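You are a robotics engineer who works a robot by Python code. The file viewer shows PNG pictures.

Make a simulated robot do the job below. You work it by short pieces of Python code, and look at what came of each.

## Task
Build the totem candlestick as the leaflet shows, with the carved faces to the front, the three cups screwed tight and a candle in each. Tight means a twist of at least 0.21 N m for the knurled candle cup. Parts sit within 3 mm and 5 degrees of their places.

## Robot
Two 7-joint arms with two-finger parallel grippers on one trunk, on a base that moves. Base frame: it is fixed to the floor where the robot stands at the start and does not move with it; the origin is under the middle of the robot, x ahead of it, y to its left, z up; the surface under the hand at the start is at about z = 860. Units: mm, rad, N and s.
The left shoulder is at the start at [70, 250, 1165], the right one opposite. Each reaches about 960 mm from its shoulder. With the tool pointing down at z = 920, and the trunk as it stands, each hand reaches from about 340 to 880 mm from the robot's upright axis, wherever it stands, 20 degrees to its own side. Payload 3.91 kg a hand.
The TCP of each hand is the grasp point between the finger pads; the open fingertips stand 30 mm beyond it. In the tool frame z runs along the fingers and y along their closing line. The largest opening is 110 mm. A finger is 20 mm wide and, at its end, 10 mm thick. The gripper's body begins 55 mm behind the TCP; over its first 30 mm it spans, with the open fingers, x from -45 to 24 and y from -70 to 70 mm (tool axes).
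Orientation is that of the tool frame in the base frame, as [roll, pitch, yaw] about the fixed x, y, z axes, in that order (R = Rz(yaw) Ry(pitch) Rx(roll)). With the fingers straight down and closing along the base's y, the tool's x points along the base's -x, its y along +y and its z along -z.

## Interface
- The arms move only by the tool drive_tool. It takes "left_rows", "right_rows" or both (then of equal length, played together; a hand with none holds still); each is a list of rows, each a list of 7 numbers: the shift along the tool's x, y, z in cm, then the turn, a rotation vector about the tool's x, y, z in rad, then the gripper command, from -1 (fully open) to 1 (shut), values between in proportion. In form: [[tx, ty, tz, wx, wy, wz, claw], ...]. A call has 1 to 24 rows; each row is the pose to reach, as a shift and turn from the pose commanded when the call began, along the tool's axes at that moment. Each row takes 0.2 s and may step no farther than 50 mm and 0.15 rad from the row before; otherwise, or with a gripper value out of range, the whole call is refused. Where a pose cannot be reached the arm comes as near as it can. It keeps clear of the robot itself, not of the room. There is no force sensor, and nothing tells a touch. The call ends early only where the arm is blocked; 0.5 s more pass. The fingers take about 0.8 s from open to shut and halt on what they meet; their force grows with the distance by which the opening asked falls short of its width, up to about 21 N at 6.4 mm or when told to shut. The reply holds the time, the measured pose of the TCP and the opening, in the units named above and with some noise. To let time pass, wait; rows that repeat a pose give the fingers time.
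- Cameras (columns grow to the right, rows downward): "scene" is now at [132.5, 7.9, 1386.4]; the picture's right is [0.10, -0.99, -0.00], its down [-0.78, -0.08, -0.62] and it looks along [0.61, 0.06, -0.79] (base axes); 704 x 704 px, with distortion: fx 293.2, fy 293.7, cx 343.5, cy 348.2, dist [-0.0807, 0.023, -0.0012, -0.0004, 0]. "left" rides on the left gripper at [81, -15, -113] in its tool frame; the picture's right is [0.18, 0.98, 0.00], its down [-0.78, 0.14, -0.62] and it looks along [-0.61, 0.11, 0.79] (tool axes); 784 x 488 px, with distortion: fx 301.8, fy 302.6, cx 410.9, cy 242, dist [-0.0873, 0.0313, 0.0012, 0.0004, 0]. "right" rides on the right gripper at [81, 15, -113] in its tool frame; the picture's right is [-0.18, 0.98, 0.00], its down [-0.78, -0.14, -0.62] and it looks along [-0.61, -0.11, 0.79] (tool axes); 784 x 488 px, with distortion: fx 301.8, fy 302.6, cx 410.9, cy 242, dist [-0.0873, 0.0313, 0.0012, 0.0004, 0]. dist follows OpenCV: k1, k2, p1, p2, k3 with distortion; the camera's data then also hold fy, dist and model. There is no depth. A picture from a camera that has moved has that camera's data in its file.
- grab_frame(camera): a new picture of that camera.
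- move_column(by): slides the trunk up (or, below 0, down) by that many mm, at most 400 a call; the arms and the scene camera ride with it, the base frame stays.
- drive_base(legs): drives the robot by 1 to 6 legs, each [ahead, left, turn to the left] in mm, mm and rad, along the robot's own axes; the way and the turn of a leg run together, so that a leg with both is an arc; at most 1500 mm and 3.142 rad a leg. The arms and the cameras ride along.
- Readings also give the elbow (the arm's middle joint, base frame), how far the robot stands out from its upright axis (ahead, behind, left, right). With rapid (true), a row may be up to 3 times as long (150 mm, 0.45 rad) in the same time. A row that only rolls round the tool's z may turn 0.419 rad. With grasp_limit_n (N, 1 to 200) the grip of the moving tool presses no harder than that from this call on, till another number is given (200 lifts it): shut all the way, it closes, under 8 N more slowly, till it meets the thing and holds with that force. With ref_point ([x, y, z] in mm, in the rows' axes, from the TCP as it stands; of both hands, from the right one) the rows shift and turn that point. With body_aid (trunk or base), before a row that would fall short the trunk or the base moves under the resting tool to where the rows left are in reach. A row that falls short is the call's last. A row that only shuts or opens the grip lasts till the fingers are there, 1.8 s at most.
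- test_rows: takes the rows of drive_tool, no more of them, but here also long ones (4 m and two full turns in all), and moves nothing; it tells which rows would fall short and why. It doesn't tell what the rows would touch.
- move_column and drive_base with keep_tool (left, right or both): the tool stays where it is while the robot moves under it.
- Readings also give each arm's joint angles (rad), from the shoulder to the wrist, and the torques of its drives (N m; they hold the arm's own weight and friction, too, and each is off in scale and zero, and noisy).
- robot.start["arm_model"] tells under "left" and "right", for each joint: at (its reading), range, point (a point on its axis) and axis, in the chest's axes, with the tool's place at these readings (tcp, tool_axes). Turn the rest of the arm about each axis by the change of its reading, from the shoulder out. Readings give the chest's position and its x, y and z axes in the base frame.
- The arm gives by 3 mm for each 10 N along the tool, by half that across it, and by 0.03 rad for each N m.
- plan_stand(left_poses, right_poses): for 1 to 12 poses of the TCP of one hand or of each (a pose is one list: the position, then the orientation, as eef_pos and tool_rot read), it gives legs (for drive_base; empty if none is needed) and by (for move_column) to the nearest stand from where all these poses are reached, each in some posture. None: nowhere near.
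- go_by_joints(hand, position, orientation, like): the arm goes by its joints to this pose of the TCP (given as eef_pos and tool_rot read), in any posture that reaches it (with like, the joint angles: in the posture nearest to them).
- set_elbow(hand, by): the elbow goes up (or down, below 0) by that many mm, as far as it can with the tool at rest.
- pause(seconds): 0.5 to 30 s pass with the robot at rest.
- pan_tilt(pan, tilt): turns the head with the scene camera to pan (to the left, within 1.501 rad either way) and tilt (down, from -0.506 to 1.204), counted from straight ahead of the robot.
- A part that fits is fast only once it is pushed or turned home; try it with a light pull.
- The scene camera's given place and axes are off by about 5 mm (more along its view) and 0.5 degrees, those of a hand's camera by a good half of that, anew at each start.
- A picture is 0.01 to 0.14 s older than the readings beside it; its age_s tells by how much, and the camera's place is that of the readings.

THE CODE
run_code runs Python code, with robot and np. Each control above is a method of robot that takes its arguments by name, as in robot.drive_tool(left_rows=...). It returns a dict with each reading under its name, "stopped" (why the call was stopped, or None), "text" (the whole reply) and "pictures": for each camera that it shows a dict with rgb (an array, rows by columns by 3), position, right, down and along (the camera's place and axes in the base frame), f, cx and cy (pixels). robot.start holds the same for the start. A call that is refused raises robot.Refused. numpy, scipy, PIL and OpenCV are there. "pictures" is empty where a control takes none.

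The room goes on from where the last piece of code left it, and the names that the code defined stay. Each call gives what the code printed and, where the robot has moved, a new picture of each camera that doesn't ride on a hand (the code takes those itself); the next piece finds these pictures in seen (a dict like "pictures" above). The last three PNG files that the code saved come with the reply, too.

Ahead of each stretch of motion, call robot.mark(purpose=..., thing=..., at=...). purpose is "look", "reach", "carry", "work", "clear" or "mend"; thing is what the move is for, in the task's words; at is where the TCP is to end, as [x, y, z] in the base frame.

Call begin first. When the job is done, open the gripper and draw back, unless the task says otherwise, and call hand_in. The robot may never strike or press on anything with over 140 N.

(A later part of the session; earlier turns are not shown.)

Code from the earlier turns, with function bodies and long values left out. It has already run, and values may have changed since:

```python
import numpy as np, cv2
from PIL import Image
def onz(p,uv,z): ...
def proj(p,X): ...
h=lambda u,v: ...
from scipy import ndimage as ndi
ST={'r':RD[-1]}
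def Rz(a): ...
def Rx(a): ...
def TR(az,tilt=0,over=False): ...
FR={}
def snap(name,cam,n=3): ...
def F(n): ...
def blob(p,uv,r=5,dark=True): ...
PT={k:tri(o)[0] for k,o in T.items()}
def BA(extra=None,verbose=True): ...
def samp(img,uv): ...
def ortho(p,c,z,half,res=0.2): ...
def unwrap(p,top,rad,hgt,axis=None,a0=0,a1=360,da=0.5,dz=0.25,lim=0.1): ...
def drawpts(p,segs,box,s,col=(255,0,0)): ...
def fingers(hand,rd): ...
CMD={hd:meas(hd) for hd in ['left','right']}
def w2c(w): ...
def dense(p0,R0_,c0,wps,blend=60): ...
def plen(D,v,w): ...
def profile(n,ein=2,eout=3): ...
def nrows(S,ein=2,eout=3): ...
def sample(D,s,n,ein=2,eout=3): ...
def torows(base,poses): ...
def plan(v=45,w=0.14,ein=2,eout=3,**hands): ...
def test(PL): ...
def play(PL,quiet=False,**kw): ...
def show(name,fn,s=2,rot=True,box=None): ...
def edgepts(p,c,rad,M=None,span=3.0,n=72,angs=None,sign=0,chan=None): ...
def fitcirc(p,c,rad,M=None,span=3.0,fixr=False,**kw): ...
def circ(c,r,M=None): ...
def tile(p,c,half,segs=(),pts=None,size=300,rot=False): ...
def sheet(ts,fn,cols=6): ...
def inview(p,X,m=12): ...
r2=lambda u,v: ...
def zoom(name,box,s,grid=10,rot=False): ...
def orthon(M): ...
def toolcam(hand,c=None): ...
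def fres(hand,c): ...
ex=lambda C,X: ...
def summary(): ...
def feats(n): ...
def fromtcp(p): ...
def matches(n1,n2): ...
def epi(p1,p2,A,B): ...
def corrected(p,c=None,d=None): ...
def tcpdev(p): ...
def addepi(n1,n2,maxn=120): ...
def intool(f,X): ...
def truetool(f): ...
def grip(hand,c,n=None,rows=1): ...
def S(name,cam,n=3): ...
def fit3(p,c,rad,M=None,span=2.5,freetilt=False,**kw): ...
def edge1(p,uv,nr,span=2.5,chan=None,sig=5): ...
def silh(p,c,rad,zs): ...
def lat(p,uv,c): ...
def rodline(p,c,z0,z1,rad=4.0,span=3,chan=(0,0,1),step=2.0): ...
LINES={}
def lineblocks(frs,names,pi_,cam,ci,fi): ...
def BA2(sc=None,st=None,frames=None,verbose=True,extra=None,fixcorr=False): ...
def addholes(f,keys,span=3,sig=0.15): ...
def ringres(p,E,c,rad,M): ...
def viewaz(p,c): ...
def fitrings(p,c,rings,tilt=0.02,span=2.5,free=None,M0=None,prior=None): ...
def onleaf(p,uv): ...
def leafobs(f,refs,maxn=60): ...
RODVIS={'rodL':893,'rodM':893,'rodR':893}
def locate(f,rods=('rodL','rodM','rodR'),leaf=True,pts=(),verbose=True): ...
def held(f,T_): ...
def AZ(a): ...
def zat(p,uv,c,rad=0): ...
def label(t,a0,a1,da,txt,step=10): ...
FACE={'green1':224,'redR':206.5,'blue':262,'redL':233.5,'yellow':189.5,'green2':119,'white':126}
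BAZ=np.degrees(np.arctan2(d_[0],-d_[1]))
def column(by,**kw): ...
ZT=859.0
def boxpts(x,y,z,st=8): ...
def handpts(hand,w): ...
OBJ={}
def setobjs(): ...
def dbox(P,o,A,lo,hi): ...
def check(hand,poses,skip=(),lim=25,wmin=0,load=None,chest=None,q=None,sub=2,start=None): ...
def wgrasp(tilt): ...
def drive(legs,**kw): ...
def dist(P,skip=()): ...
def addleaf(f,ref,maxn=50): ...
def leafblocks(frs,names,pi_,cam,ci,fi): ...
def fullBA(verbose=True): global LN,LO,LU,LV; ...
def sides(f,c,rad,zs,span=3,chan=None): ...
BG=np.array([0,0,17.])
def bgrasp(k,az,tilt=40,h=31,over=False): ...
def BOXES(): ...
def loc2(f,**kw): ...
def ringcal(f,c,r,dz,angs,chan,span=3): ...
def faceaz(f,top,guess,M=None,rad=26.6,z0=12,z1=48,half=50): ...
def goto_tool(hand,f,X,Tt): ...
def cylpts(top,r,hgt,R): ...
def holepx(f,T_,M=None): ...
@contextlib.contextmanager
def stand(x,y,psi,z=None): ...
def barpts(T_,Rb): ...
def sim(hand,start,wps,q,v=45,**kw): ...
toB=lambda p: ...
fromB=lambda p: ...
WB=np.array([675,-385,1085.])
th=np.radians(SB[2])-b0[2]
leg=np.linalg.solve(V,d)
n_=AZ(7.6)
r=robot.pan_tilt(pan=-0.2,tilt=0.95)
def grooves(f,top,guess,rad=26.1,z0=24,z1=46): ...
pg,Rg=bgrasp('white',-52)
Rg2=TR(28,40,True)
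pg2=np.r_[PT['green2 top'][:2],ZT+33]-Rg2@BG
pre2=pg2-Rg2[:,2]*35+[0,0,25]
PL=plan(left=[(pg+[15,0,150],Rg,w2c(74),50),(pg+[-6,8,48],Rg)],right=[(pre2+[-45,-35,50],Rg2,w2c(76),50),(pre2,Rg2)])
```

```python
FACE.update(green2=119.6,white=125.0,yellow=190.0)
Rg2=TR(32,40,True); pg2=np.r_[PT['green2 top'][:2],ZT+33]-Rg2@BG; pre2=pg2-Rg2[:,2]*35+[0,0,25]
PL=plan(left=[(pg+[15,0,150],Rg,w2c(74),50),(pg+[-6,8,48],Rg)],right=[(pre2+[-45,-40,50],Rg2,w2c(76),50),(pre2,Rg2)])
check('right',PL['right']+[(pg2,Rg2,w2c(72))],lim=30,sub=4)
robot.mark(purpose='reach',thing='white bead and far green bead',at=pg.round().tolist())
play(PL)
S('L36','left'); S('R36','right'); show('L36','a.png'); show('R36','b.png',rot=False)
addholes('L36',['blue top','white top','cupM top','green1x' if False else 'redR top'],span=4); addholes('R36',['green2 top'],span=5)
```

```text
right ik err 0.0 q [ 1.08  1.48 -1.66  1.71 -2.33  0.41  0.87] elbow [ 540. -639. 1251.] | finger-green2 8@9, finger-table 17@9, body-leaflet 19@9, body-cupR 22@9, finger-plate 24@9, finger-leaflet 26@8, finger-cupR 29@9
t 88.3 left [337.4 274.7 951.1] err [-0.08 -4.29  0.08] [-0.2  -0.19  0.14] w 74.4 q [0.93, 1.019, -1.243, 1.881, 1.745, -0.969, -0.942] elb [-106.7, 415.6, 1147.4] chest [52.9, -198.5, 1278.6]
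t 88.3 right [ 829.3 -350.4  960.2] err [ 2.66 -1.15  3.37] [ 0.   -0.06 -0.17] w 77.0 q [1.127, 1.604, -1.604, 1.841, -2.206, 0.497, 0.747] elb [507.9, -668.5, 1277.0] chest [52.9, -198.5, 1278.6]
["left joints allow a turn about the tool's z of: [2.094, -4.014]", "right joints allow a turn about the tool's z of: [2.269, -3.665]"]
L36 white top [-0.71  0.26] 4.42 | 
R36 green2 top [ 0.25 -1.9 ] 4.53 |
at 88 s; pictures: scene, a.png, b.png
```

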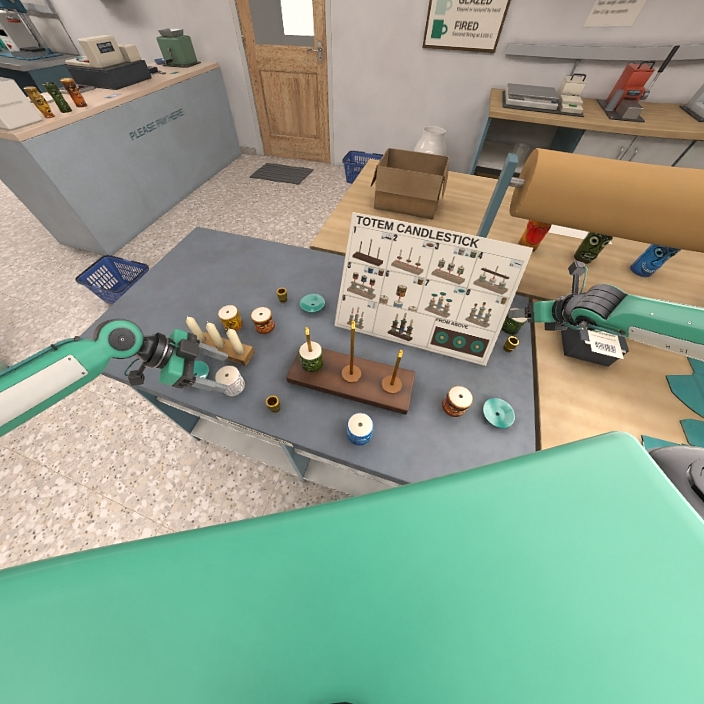

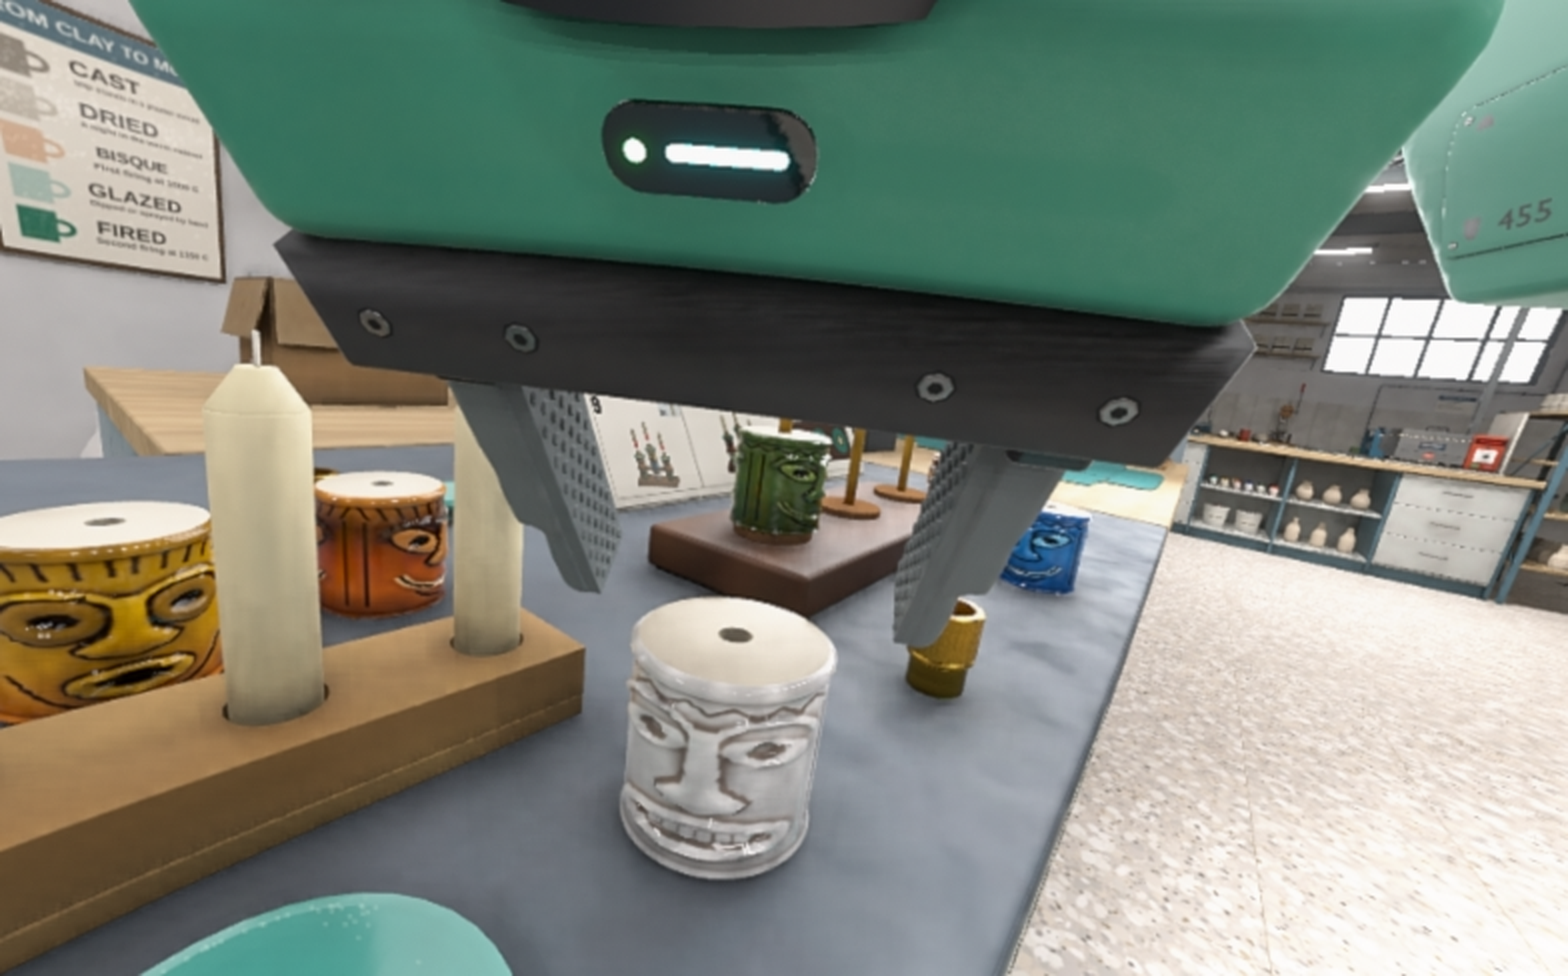

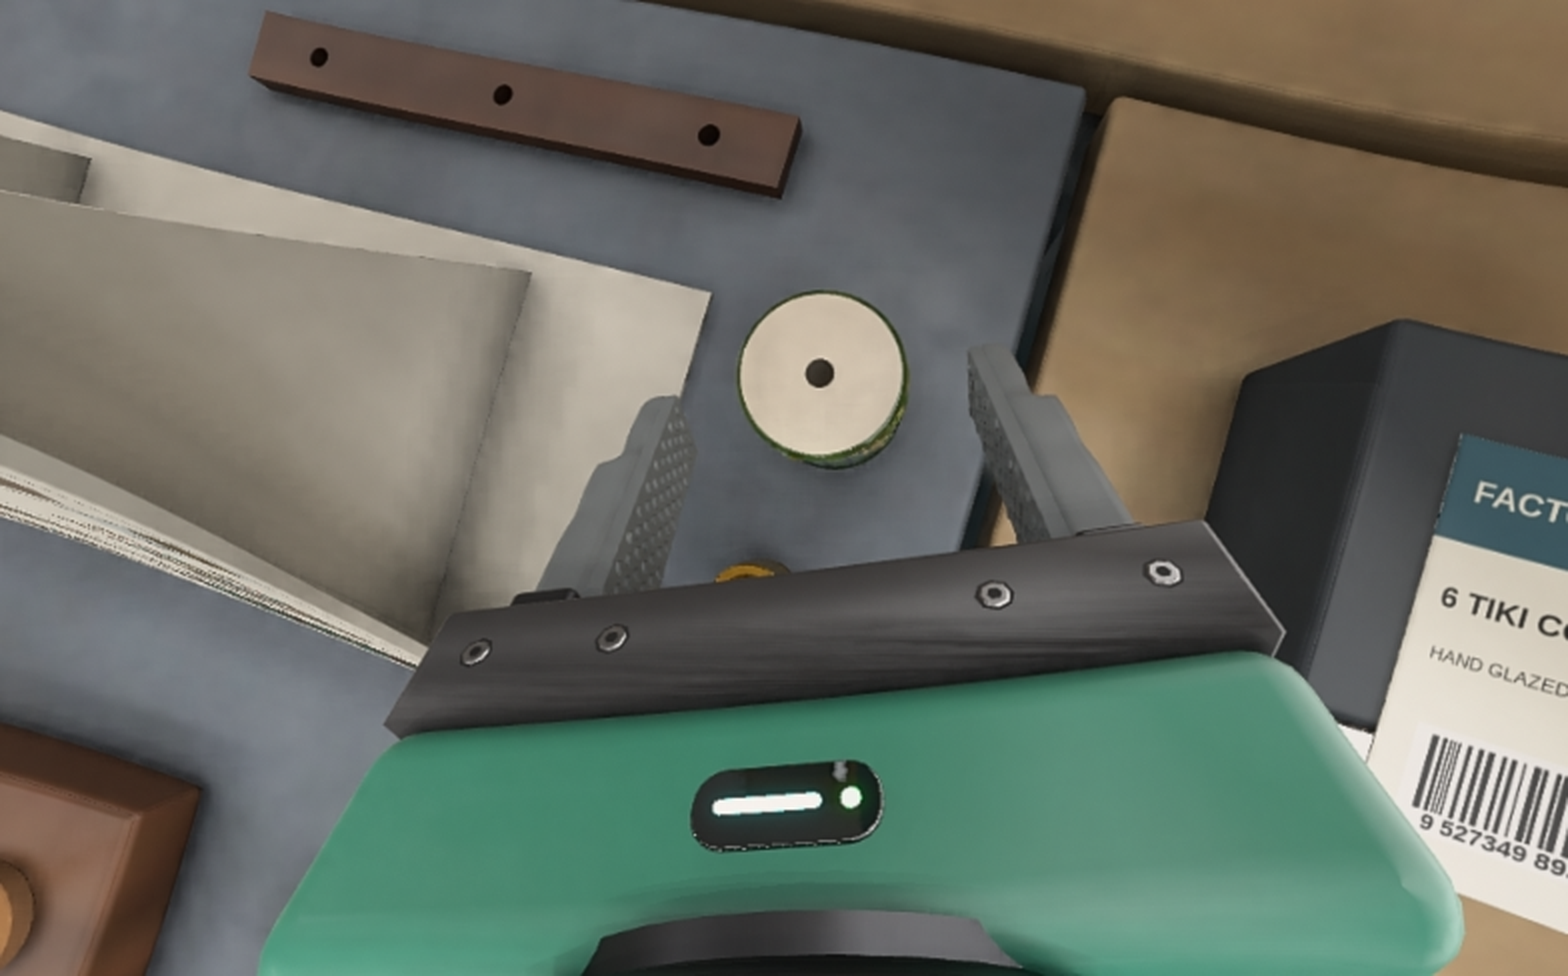

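```python
addholes('L36',['yellow top','redL top'],span=2,sig=0.25); loc2('L36'); print(faceaz('L36',PT['white top'],125),faceaz('L36',PT['yellow top'],190))
p=F('L36'); print('white disc',ringcal('L36',PT['white top'],25.6,0,np.r_[-80:81:4],(-.4,-.4,-.2)),'foot',ringcal('L36',PT['white top'],27,-53.5,np.r_[105:256:4],(-.4,-.4,-.2),4))
loc2('R36',leaf=False,rods=())
for k,uv in {'barL':h(319,57),'barM':h(503,94),'barR':h(709,135)}.items():
    o_=fitcirc(F('R36'),onz(F('R36'),uv,867.3),4.5,n=36,chan=(.5,.3,.2)); PT[k]=o_['c']; print(k,o_['c'],o_['r'])
print(np.linalg.norm(PT['barL']-PT['barR']),onz(F('R36'),[h(266,12),h(249,73),h(801,117),h(780,190)],867.3))
o_=fitcirc(F('R36'),PT['green2 top'],25.6,chan=(0,-.3,-.7)); print('green2 disc',o_['c'],o_['r'],o_['rms'])
BTu=BG+(54.5-31)*np.array([-np.sin(np.radians(40)),0,-np.cos(np.radians(40))])
R=CMD['left'][1]; pg=goto_tool('left','L36',PT['white top'],BTu)
play(plan(v=20,ein=1,eout=2,left=[(pg,R,w2c(68))]))
S('L37','left'); grip('left',1,200); S('L38','left')
for f in ['L37','L38']:
    locate(f); print(intool(f,PT['white top']),holepx(f,BTu),proj(F(f),PT['white top']))
Image.fromarray(np.hstack([zoom(f,(335,110,485,280),6,10,True) for f in['L37','L38']])).save('a.png')
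```

```text
L36 yellow top [-1.99 -0.17] 4.46 | L36 redL top [-1.13 -0.17] 5.04 | 
L36 leaf 0  {'rodM': (18, -0.0)} vs tcp [ 0.01 -0.    0.01] [0.03 0.73 0.01] sd [0.16 0.15 0.16]
(np.float64(124.8), np.float64(0.83)) (np.float64(190.1), np.float64(0.87))
white disc (array([25.57,  0.08]), 41, np.float64(0.13)) foot (array([ 27.28, -53.21]), 38, np.float64(0.07))
R36 leaf 0  {} vs tcp [-0.01 -0.    0.02] [-1.36 -0.49  0.07] sd [0.23 0.25 0.77]
barL [910.15 -39.26 867.3 ] 4.615064684159415
barM [ 923.26 -138.69  867.3 ] 4.667619957812501
barR [ 936.34 -238.01  867.3 ] 4.707628844194497
200.46879003181135 [[ 920.64   -3.37  867.3 ]
 [ 890.77   -7.28  867.3 ]
 [ 956.46 -271.73  867.3 ]
 [ 924.62 -276.69  867.3 ]]
green2 disc [ 854.96 -331.67  913.79] 25.546643704246936 0.17143609439539925
t 89.5 left [343.9 270.5 903.3] err [ 0.55 -4.14  0.08] [-0.17 -0.05  0.05] w 68.4 q [0.89, 0.97, -1.292, 1.813, 1.717, -0.906, -0.99] elb [-93.0, 409.3, 1129.5] chest [51.1, -198.4, 1276.6]
["left joints allow a turn about the tool's z of: [1.92, -4.014]"]
t 90.5 left [343.8 270.6 903.6] err [ 0.45 -4.04  0.38] [-0.1   0.23  0.02] w 54.3 q [0.892, 0.97, -1.292, 1.813, 1.716, -0.909, -0.986] elb [-92.9, 409.7, 1126.0] chest [51.0, -198.4, 1276.6]
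["left joints allow a turn about the tool's z of: [1.92, -4.014]"]
L37 leaf 0  {} vs tcp [-0.01  0.   -0.  ] [-0.36 -0.46 -0.01] sd [0.83 0.87 0.77]
[-14.56   0.53  -1.54] [403.26 255.13] [403.89 255.69]
L38 leaf 0  {'rodM': (5, -0.01)} vs tcp [-0.01 -0.02  0.  ] [ 0.43 -0.11 -0.4 ] sd [0.51 0.68 0.85]
[-14.53  -0.35  -1.68] [402.81 254.95] [402.05 255.58]
at 91 s; pictures: scene, a.png
```

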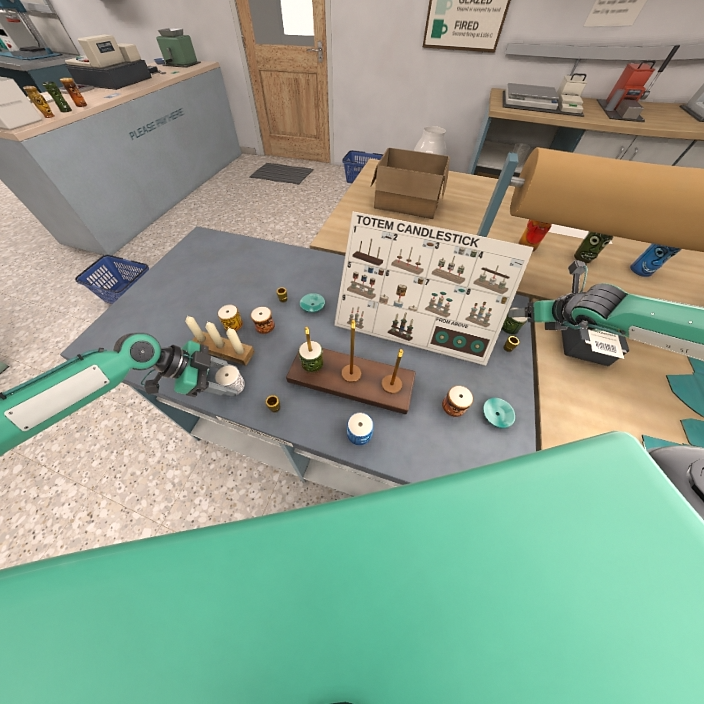

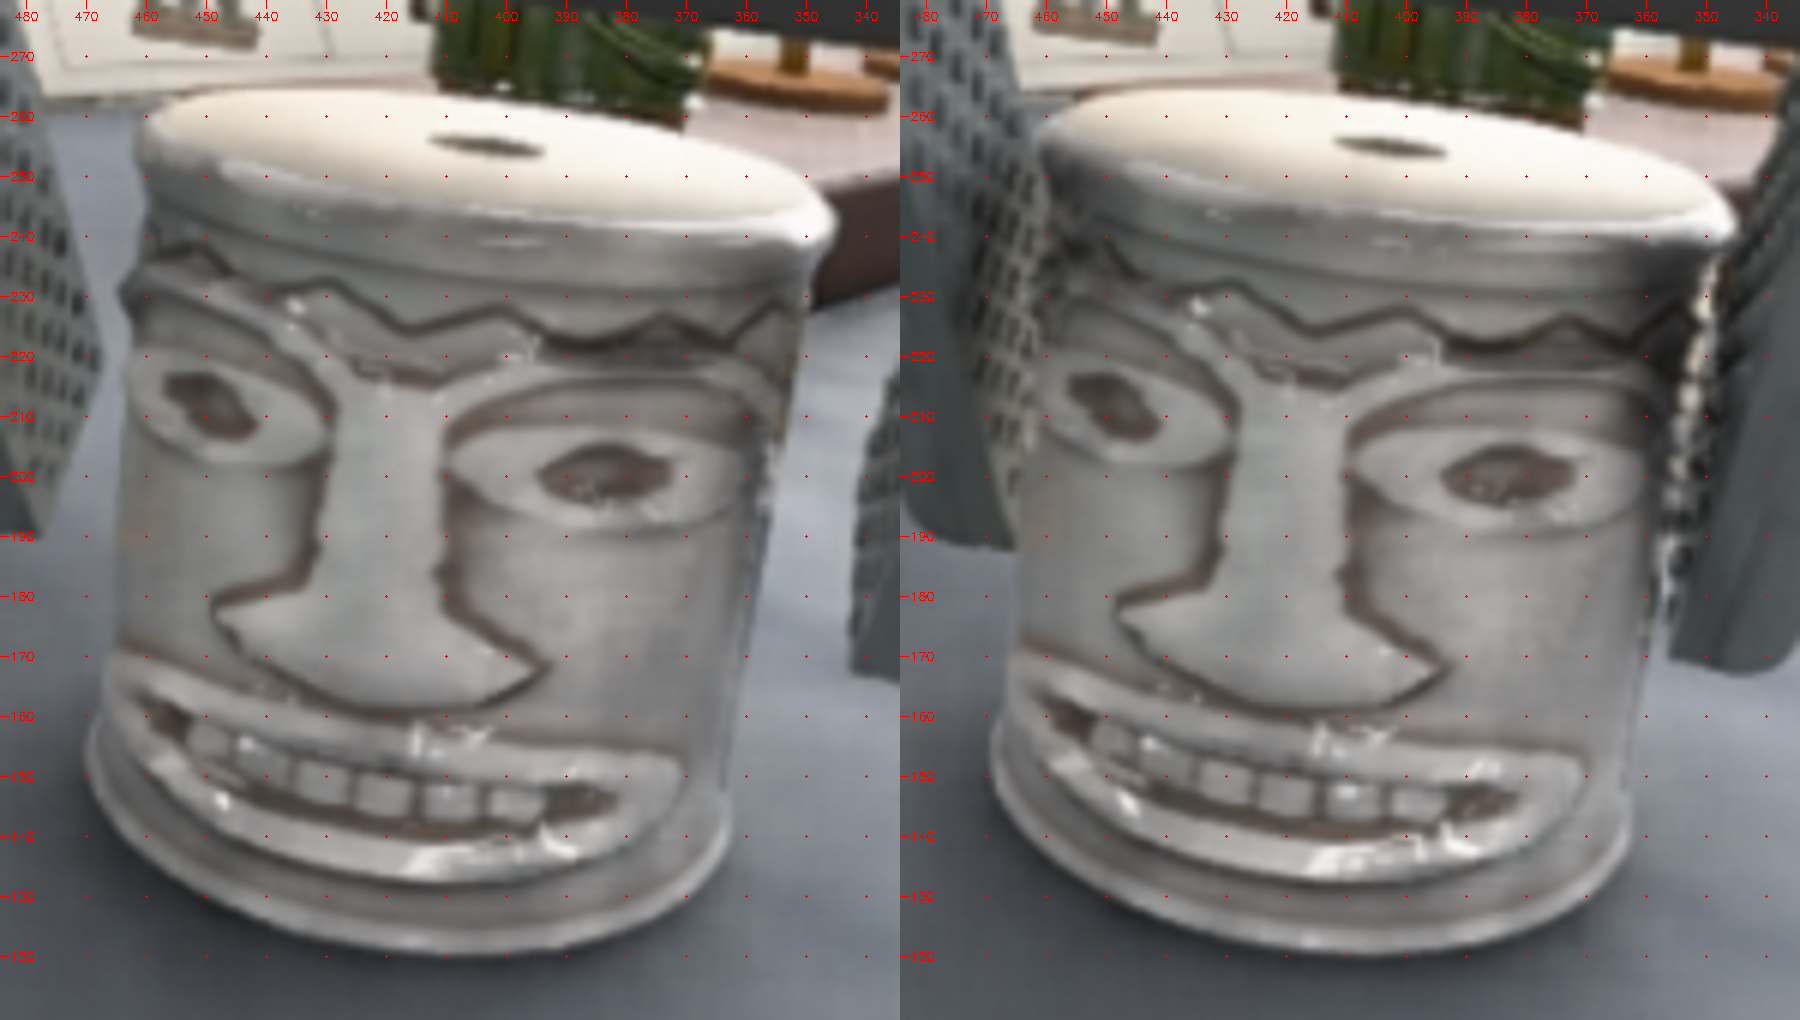

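```python
BRW=[(0.05,25.57,np.r_[-80:81:4],(-.4,-.4,-.2)),(-53.21,27.28,np.r_[105:256:3],(-.4,-.4,-.2)),(0,4.5,np.r_[0:360:15],(0.3,0.5,0.2))]
for f in ['L36','L37','L38']:
    o=fitrings(F(f),PT['white top'],BRW,tilt=0.001); print(f,o['c']-PT['white top'],intool(f,o['c']),o['res'],faceaz(f,o['c'],125))
BT2=intool('L38',o['c']); fa=faceaz('L38',o['c'],125)[0]
p0,R0_=CMD['left']; Rp=Rz(180+BAZ-(fa+124.8)/2)@R0_; hov=PT['rodM top']+[0,0,54.5+14]-Rp@BT2
OBJ.pop('white')
robot.mark(purpose='carry',thing='white bead onto the middle rod',at=(hov-[0,0,203]).round().tolist())
PL=plan(left=[(p0+[-8,0,110],R0_,None,60),([385,110,1135],Rz(45)@R0_,None,90),(hov,Rp)])
print(hov,test(PL)); check('left',PL['left']+[(hov-[0,0,203],Rp,1)],wmin=54,load=cylpts(BT2,28,55,R0_),lim=30,sub=4); play(PL)
S('L39','left'); locate('L39'); S('S39','scene'); locate('S39')
print(holepx('L39',BT2),holepx('L38',BT2)); c=held('L39',BT2); print(c-PT['rodM top'],faceaz('L39',c,189.3))
segs=[circ(c,25.6),circ(c-[0,0,53.3],27.2),PT['rodM top']]
show('L39','a.png'); sheet([tile(F(f),c-[0,0,35],55,segs,None,750,f[0]!='S') for f in['L39','S39']],'b.png')
```

```text
L36 [0.03 0.05 0.03] [10.22  2.   40.11] [(41, 0.0, 0.18), (51, -0.0, 0.08), (24, -0.11, 0.09)] (np.float64(125.0), np.float64(0.84))
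L37 [-0.36  0.01 -0.22] [-14.25   0.25  -1.52] [(41, -0.02, 0.22), (51, 0.01, 0.12), (24, -0.01, 0.24)] (np.float64(125.2), np.float64(0.9))
L38 [ 0.45  0.08 -0.41] [-14.43   0.06  -1.23] [(41, -0.0, 0.14), (51, 0.0, 0.1), (24, -0.06, 0.2)] (np.float64(125.3), np.float64(0.89))
[ 486.26    6.69 1140.49] (14, 'every row is in reach')
left ik err 0.0 q [ 1.03  0.21 -1.61  1.96  0.35 -1.44  1.32] elbow [ 176.  298. 1072.] | load-table 3@0, load-base 6@14, body-rodM 7@14, load-rodM 13@11, finger-table 18@0, finger-rack 21@0, finger-base 21@14, finger-rodM 23@14, body-rodR 26@14, finger-beadL 27@14
t 93.8 left [ 485.5    4.7 1140.3] err [-0.76 -1.99 -0.19] [-0.09  0.1   0.17] w 54.3 q [1.295, 0.145, -1.323, 2.105, 0.728, -1.738, 1.288] elb [231.6, 306.1, 1179.3] chest [54.4, -200.4, 1280.8]
["left joints allow a turn about the tool's z of: [5.236, -2.094]"]
L39 leaf 165 0.05 {'rodL': (26, 0.02), 'rodM': (30, 0.0)} vs tcp [-0.01  0.   -0.02] [ 0.74 -1.   -0.2 ] sd [0.14 0.11 0.23]
S39 leaf 36 0.04 {'rodL': (26, 0.06), 'rodR': (50, -0.05)} vs tcp [-0.01 -0.01 -0.02] [ 0.17 -0.19 -0.03] sd [0.22 0.22 0.23]
[403.07 254.62] [402.99 254.97]
[ 0.   -2.99 68.07] (np.float64(189.6), np.float64(0.86))
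at 94 s; pictures: scene, a.png, b.png
```

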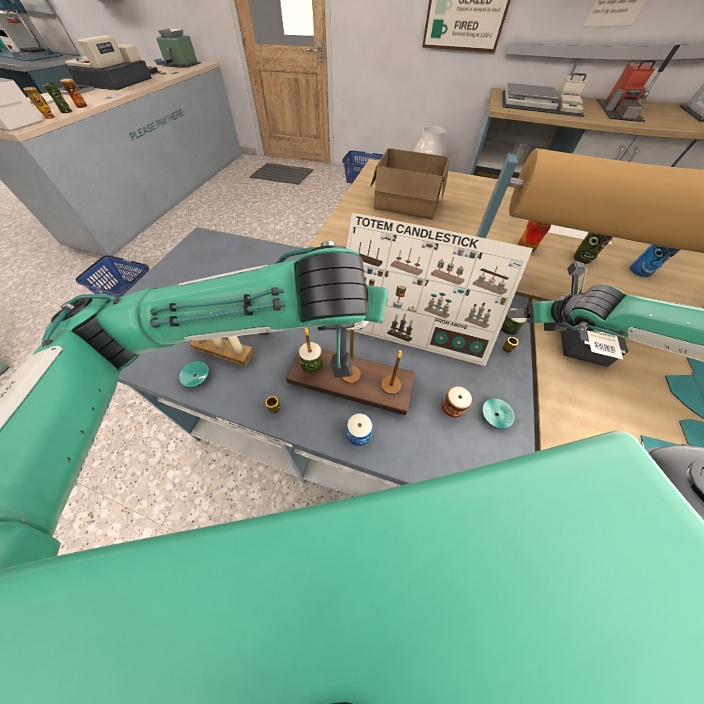

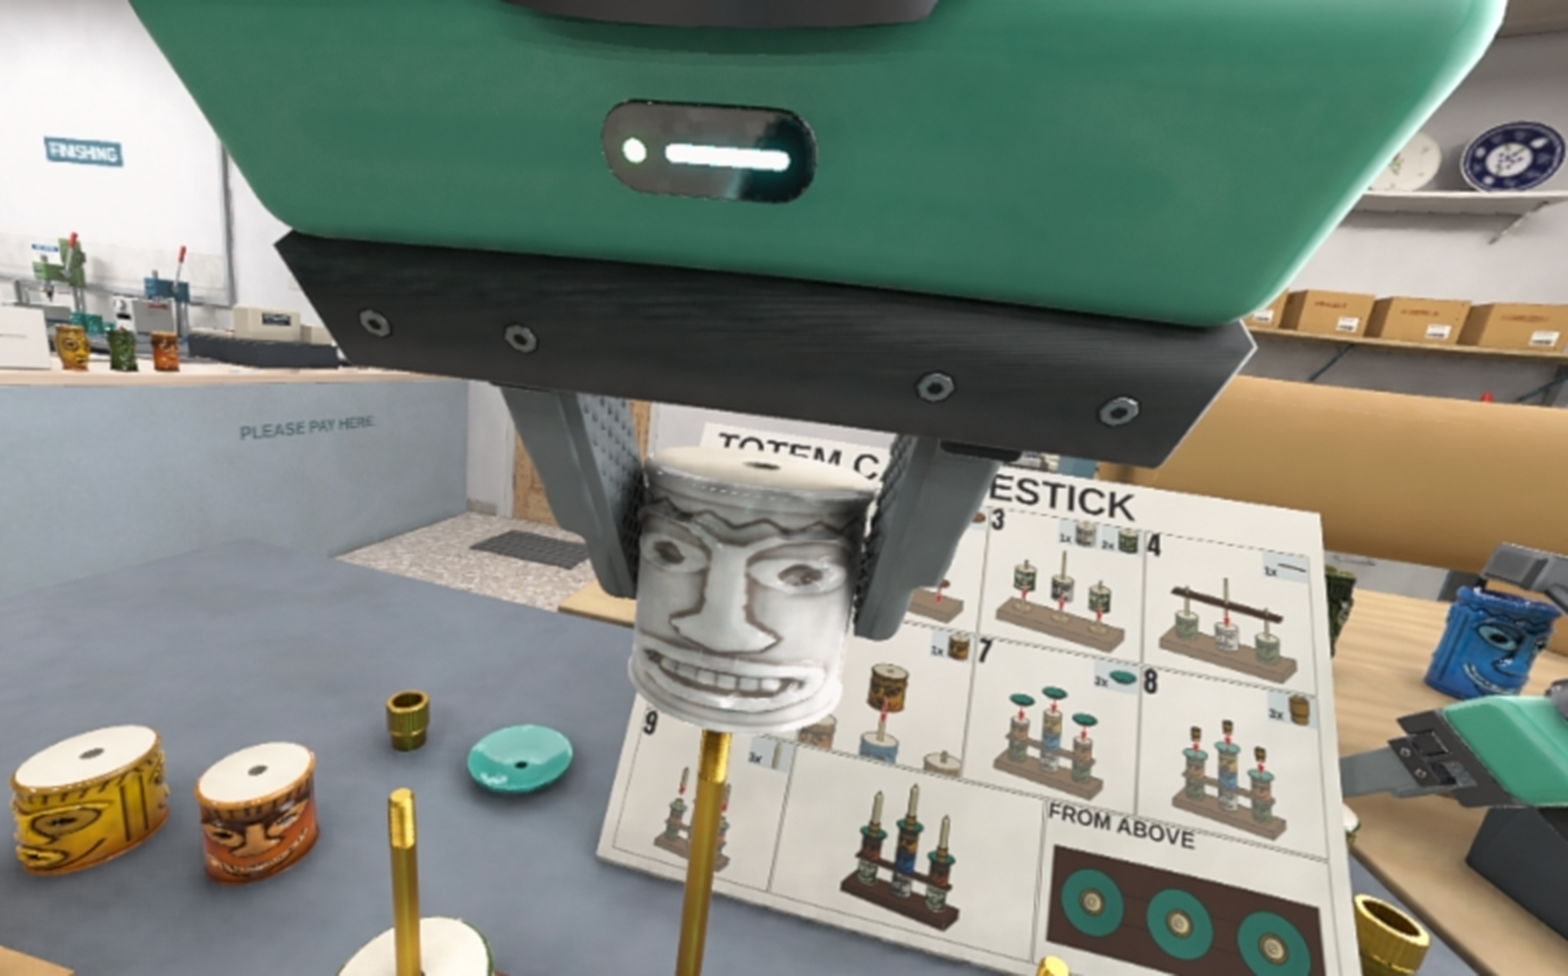

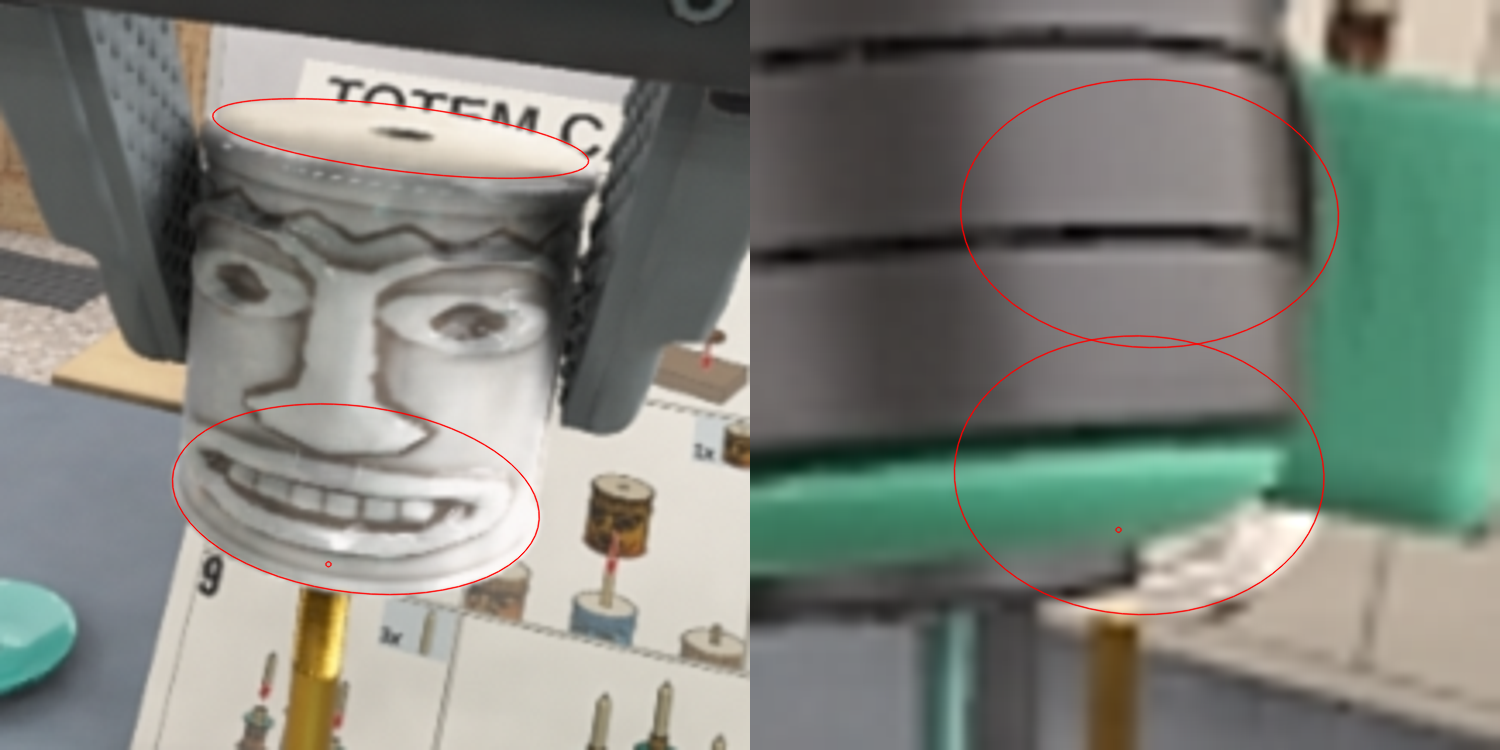

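```python
def slip(f,g,box=(375,130,450,240)):
    def nm(n):
        x=np.log(FR[n]['rgb'].astype(np.float32).mean(2)+10); x=np.clip(cv2.GaussianBlur(x,(0,0),0.8)-cv2.GaussianBlur(x,(0,0),4),-0.4,0.1); return np.clip(200+400*x,0,255).astype(np.uint8)
    A,B=nm(f),nm(g); mk=np.zeros(A.shape,np.uint8); mk[box[1]:box[3],box[0]:box[2]]=1
    pts=cv2.goodFeaturesToTrack(A,60,0.1,6,mask=mk,blockSize=5); nx,st_,_=cv2.calcOpticalFlowPyrLK(A,B,pts,None,winSize=(15,15),maxLevel=1); d=(nx-pts)[:,0]; v=pts[:,0,1]; m=np.median(v)
    return np.median(d[v>=m],0).round(2),np.median(d[v<m],0).round(2)
print(slip('L38','L39'))
def lineup(hand,fa,T_,rod,hgt,gap=2.5,tag=None):
    p,R=CMD[hand]; off=held(fa,T_)-PT[rod+' top']
    play(plan(v=10,ein=1,eout=1,**{hand:[(p-off+[0,0,hgt+gap],R)]}))
    S(tag,hand); locate(tag); off=held(tag,T_)-PT[rod+' top']; print('offset',off-[0,0,hgt]); return off
off=lineup('left','L39',BT2,'rodM',54.7,3,'L40')
if np.hypot(*off[:2])<0.9:
    p,R=CMD['left']; play(plan(v=4,ein=1,eout=1,left=[(p-off*[.8,.8,1]+[0,0,54.7-6],R)]))
    S('L41','left'); locate('L41'); print(held('L41',BT2)-PT['rodM top']-[0,0,54.7],slip('L40','L41'))
```

```text
(array([ 0.19, -0.46], dtype=float32), array([ 0.13, -0.63], dtype=float32))
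t 95.0 left [ 486.1    7.4 1130.5] err [-0.16 -2.28  0.37] [-0.09  0.1   0.23] w 54.3 q [1.281, 0.155, -1.337, 2.107, 0.71, -1.724, 1.285] elb [228.7, 306.5, 1169.4] chest [54.4, -200.5, 1280.8]
["left joints allow a turn about the tool's z of: [5.236, -2.269]"]
L40 leaf 162 0.04 {'rodL': (30, 0.03), 'rodM': (35, -0.02)} vs tcp [-0.05  0.02 -0.14] [-0.36 -1.01 -0.28] sd [0.14 0.11 0.23]
offset [-0.4  -0.61  3.43]
t 96.1 left [ 487.7    7.9 1121.6] err [ 1.12 -2.26  0.9 ] [-0.09  0.1   0.23] w 54.3 q [1.283, 0.161, -1.354, 2.103, 0.705, -1.707, 1.293] elb [224.9, 313.6, 1168.5] chest [53.0, -200.2, 1277.0]
["left joints allow a turn about the tool's z of: [5.236, -2.443]"]
L41 leaf 164 0.05 {'rodL': (30, 0.03), 'rodM': (40, -0.02)} vs tcp [-0.04  0.03 -0.12] [-0.89 -0.72 -0.29] sd [0.15 0.11 0.27]
[ 0.65  0.23 -5.52] (array([ 0.02, -0.01], dtype=float32), array([ 0.02, -0.01], dtype=float32))
at 96 s; pictures: scene
```

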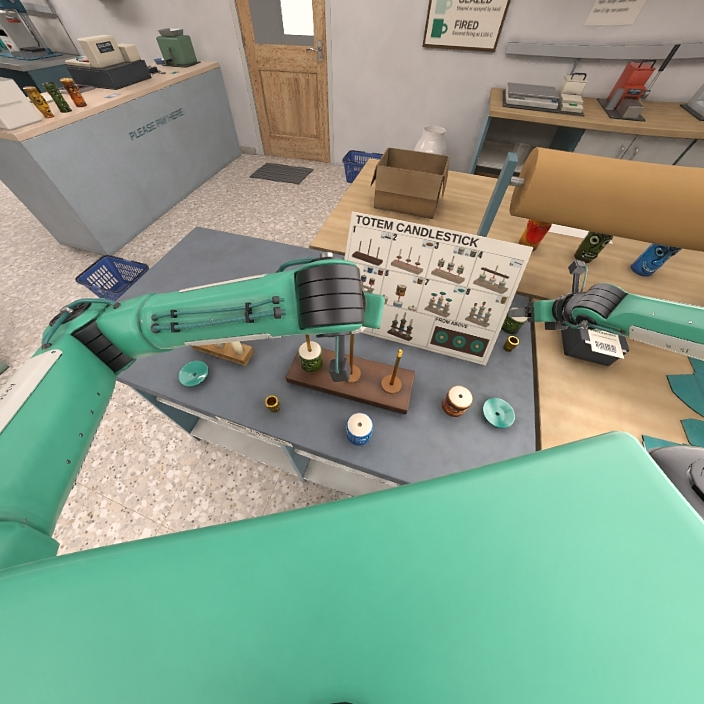

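```python
ZB=887.0; ZG=ZB+6+54.5; ZT=859.3
c=held('L41',BT2); p,R=CMD['left']
play(plan(v=16,ein=1,eout=3,left=[(p+[-0.5,-0.2,ZG+0.9-c[2]],R)]))
S('L42','left'); locate('L42'); c=held('L42',BT2); print(c-PT['rodM top'],c,faceaz('L42',c,189.3),slip('L41','L42')); show('L42','a.png')
```

```text
t 99.2 left [486.7   5.7 938.9] err [ 0.62 -4.26  1.2 ] [-0.05  0.11  0.15] w 54.3 q [1.045, 0.216, -1.625, 1.969, 0.354, -1.44, 1.34] elb [179.4, 301.3, 1077.4] chest [52.9, -200.8, 1277.5]
["left joints allow a turn about the tool's z of: [3.491, -2.618]"]
L42 leaf 50 0.06 {'rodL': (6, 0.04), 'rodM': (6, -0.01), 'rodR': (32, 0.02)} vs tcp [-0.06 -0.   -0.06] [0.22 0.6  0.19] sd [0.05 0.05 0.2 ]
[   0.73   -0.54 -132.97] [497.     8.4  949.25] (np.float64(189.4), np.float64(0.88)) (array([-0.1 ,  0.27], dtype=float32), array([-0.02,  0.19], dtype=float32))
at 99 s; pictures: scene, a.png
```

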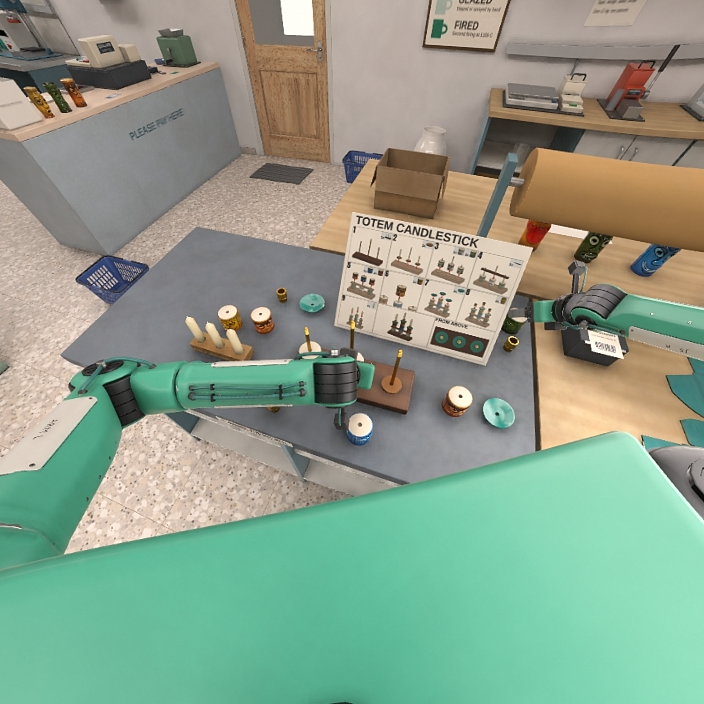

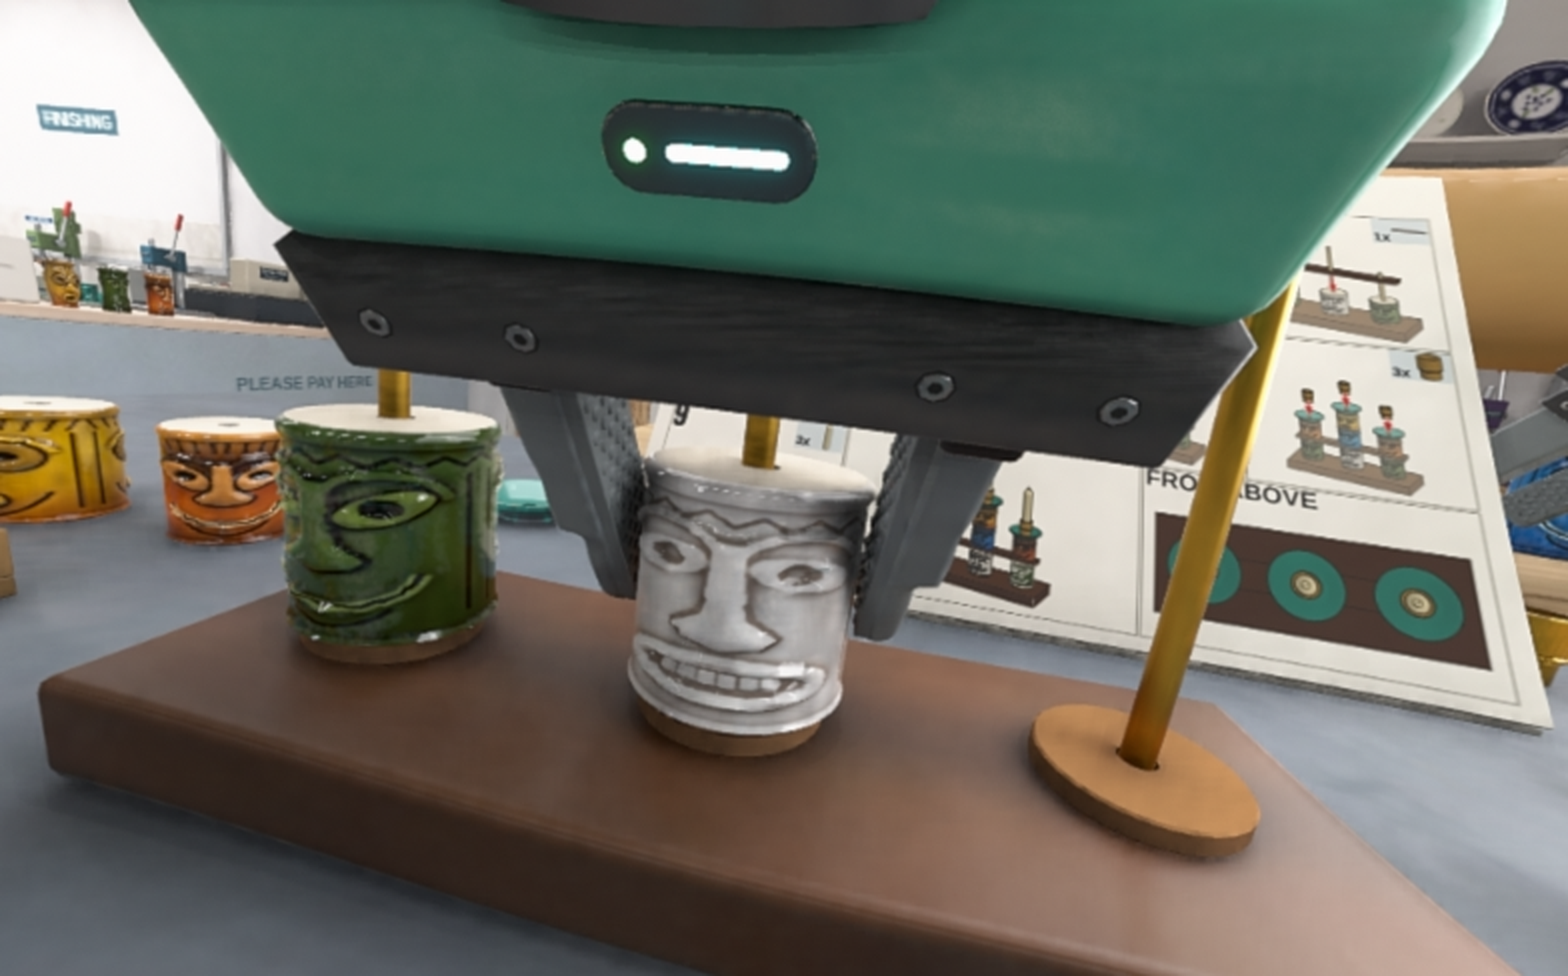

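```python
p,R=CMD['left']; p1=p+[-0.5,0.4,-1.4]
WL=np.array([385,40,1095.])
robot.mark(purpose='clear',thing='white bead on the middle rod',at=WL.tolist())
OBJ['beadM']=(PT['rodM top'][:2].copy(),28.5,ZB,ZG); RODVIS['rodM']=ZG+3
play({'left':[(p1,R,1.0),(p1,R,w2c(70))]})
PL=plan(left=[(p1-AZ(12)*70+[0,0,50],R,None,40),(WL,TR(3,40))]); check('left',PL['left']); play(PL)
S('L43','left'); locate('L43'); show('L43','a.png')
def beadc(f,rod,z):
    return fitcirc(F(f),np.r_[PT[rod+' top'][:2],z],25.6,angs=np.r_[60:301:4],chan=(0,-.3,-.7),fixr=True)['c']
for rod in ['rodL','rodM']:
    c=beadc('L43',rod,ZG); print(rod,c-PT[rod+' top'],faceaz('L43',c,189.3))
BTo=BG+(54.5-33)*np.array([np.sin(np.radians(40)),0,-np.cos(np.radians(40))])
S('R43','right'); o_=fitcirc(F('R43'),PT['green2 top'],25.6,chan=(0,-.3,-.7)); c=F('R43')['position']+(o_['c']-F('R43')['position'])*25.56/o_['r']; print(c-PT['green2 top'],intool('R43',c),intool('R36',PT['green2 top']))
R=CMD['right'][1]; pg2=goto_tool('right','R43',c,BTo)
robot.mark(purpose='reach',thing='green bead (far)',at=pg2.round().tolist())
play(plan(v=20,ein=1,eout=2,right=[(pg2,R,w2c(68))]))
S('R44','right'); grip('right',1,200); S('R45','right')
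BRO=[(0.0,25.56,np.r_[0:360:4],(0,-.3,-.7)),(0,4.5,np.r_[0:360:15],(0.3,0.5,0.2))]
for f in ['R44','R45']:
    o=fitrings(F(f),held(f,BTo),BRO,tilt=0.001,span=4); print(f,o['c']-PT['green2 top'],intool(f,o['c']),o['res'])
Image.fromarray(np.hstack([zoom(f,(320,130,500,290),5,10) for f in['R44','R45']])).save('b.png')
```

```text
t 99.9 left [486.8   7.2 936.8] err [ 1.22 -3.16  0.5 ] [-0.06  0.17  0.15] w 70.4 q [1.042, 0.216, -1.628, 1.969, 0.353, -1.438, 1.342] elb [181.4, 299.9, 1077.5] chest [53.3, -201.1, 1277.5]
["left joints allow a turn about the tool's z of: [3.491, -2.618]"]
left ik err 0.0 q [ 1.23  0.44 -1.41  2.41  0.7  -1.59  1.23] elbow [ 136.  372. 1160.] | finger-beadM 3@0, body-rodM 12@0, finger-beadL 16@0, finger-base 23@0
t 102.0 left [ 386.4   34.9 1096.4] err [ 1.4 -5.1  1.4] [-0.25  0.05  0.38] w 70.4 q [1.222, 0.415, -1.401, 2.416, 0.695, -1.616, 1.241] elb [139.4, 370.8, 1154.2] chest [53.1, -201.1, 1279.0]
["left joints allow a turn about the tool's z of: [5.585, -2.443]"]
L43 leaf 98 0.06 {'rodL': (28, 0.05), 'rodM': (58, -0.05), 'rodR': (42, -0.01)} vs tcp [-0.07  0.03 -0.18] [-0.9   1.35 -0.26] sd [0.16 0.12 0.31]
rodL [  0.33  -0.55 -79.64] (np.float64(189.5), np.float64(0.73))
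rodM [  -3.44    0.95 -134.72] (np.float64(192.7), np.float64(0.42))
[ 0.42 -0.32  1.23] [-4.72 -2.37 56.28] [-4.48 -2.23 56.94]
t 103.3 right [ 847.1 -338.   905.6] err [ 3.37 -2.23  3.39] [-0.06  0.31 -0.39] w 67.8 q [1.058, 1.487, -1.63, 1.712, -2.314, 0.421, 0.855] elb [535.1, -643.7, 1250.7] chest [53.5, -200.9, 1279.0]
["right joints allow a turn about the tool's z of: [2.094, -4.014]"]
t 104.2 right [ 846.8 -337.9  906.1] err [ 3.07 -2.13  3.89] [-0.13 -0.01 -0.07] w 54.6 q [1.054, 1.487, -1.628, 1.716, -2.335, 0.422, 0.871] elb [535.1, -643.7, 1250.7] chest [53.1, -201.1, 1279.0]
["right joints allow a turn about the tool's z of: [2.094, -4.014]"]
R44 [ 0.64 -0.37  0.02] [13.51 -0.8   0.3 ] [(90, -0.0, 0.16), (24, 0.24, 0.16)]
R45 [ 0.91 -0.81  0.14] [13.36  0.21  0.88] [(88, -0.01, 0.14), (24, 0.29, 0.21)]
at 104 s; pictures: scene, a.png, b.png
```

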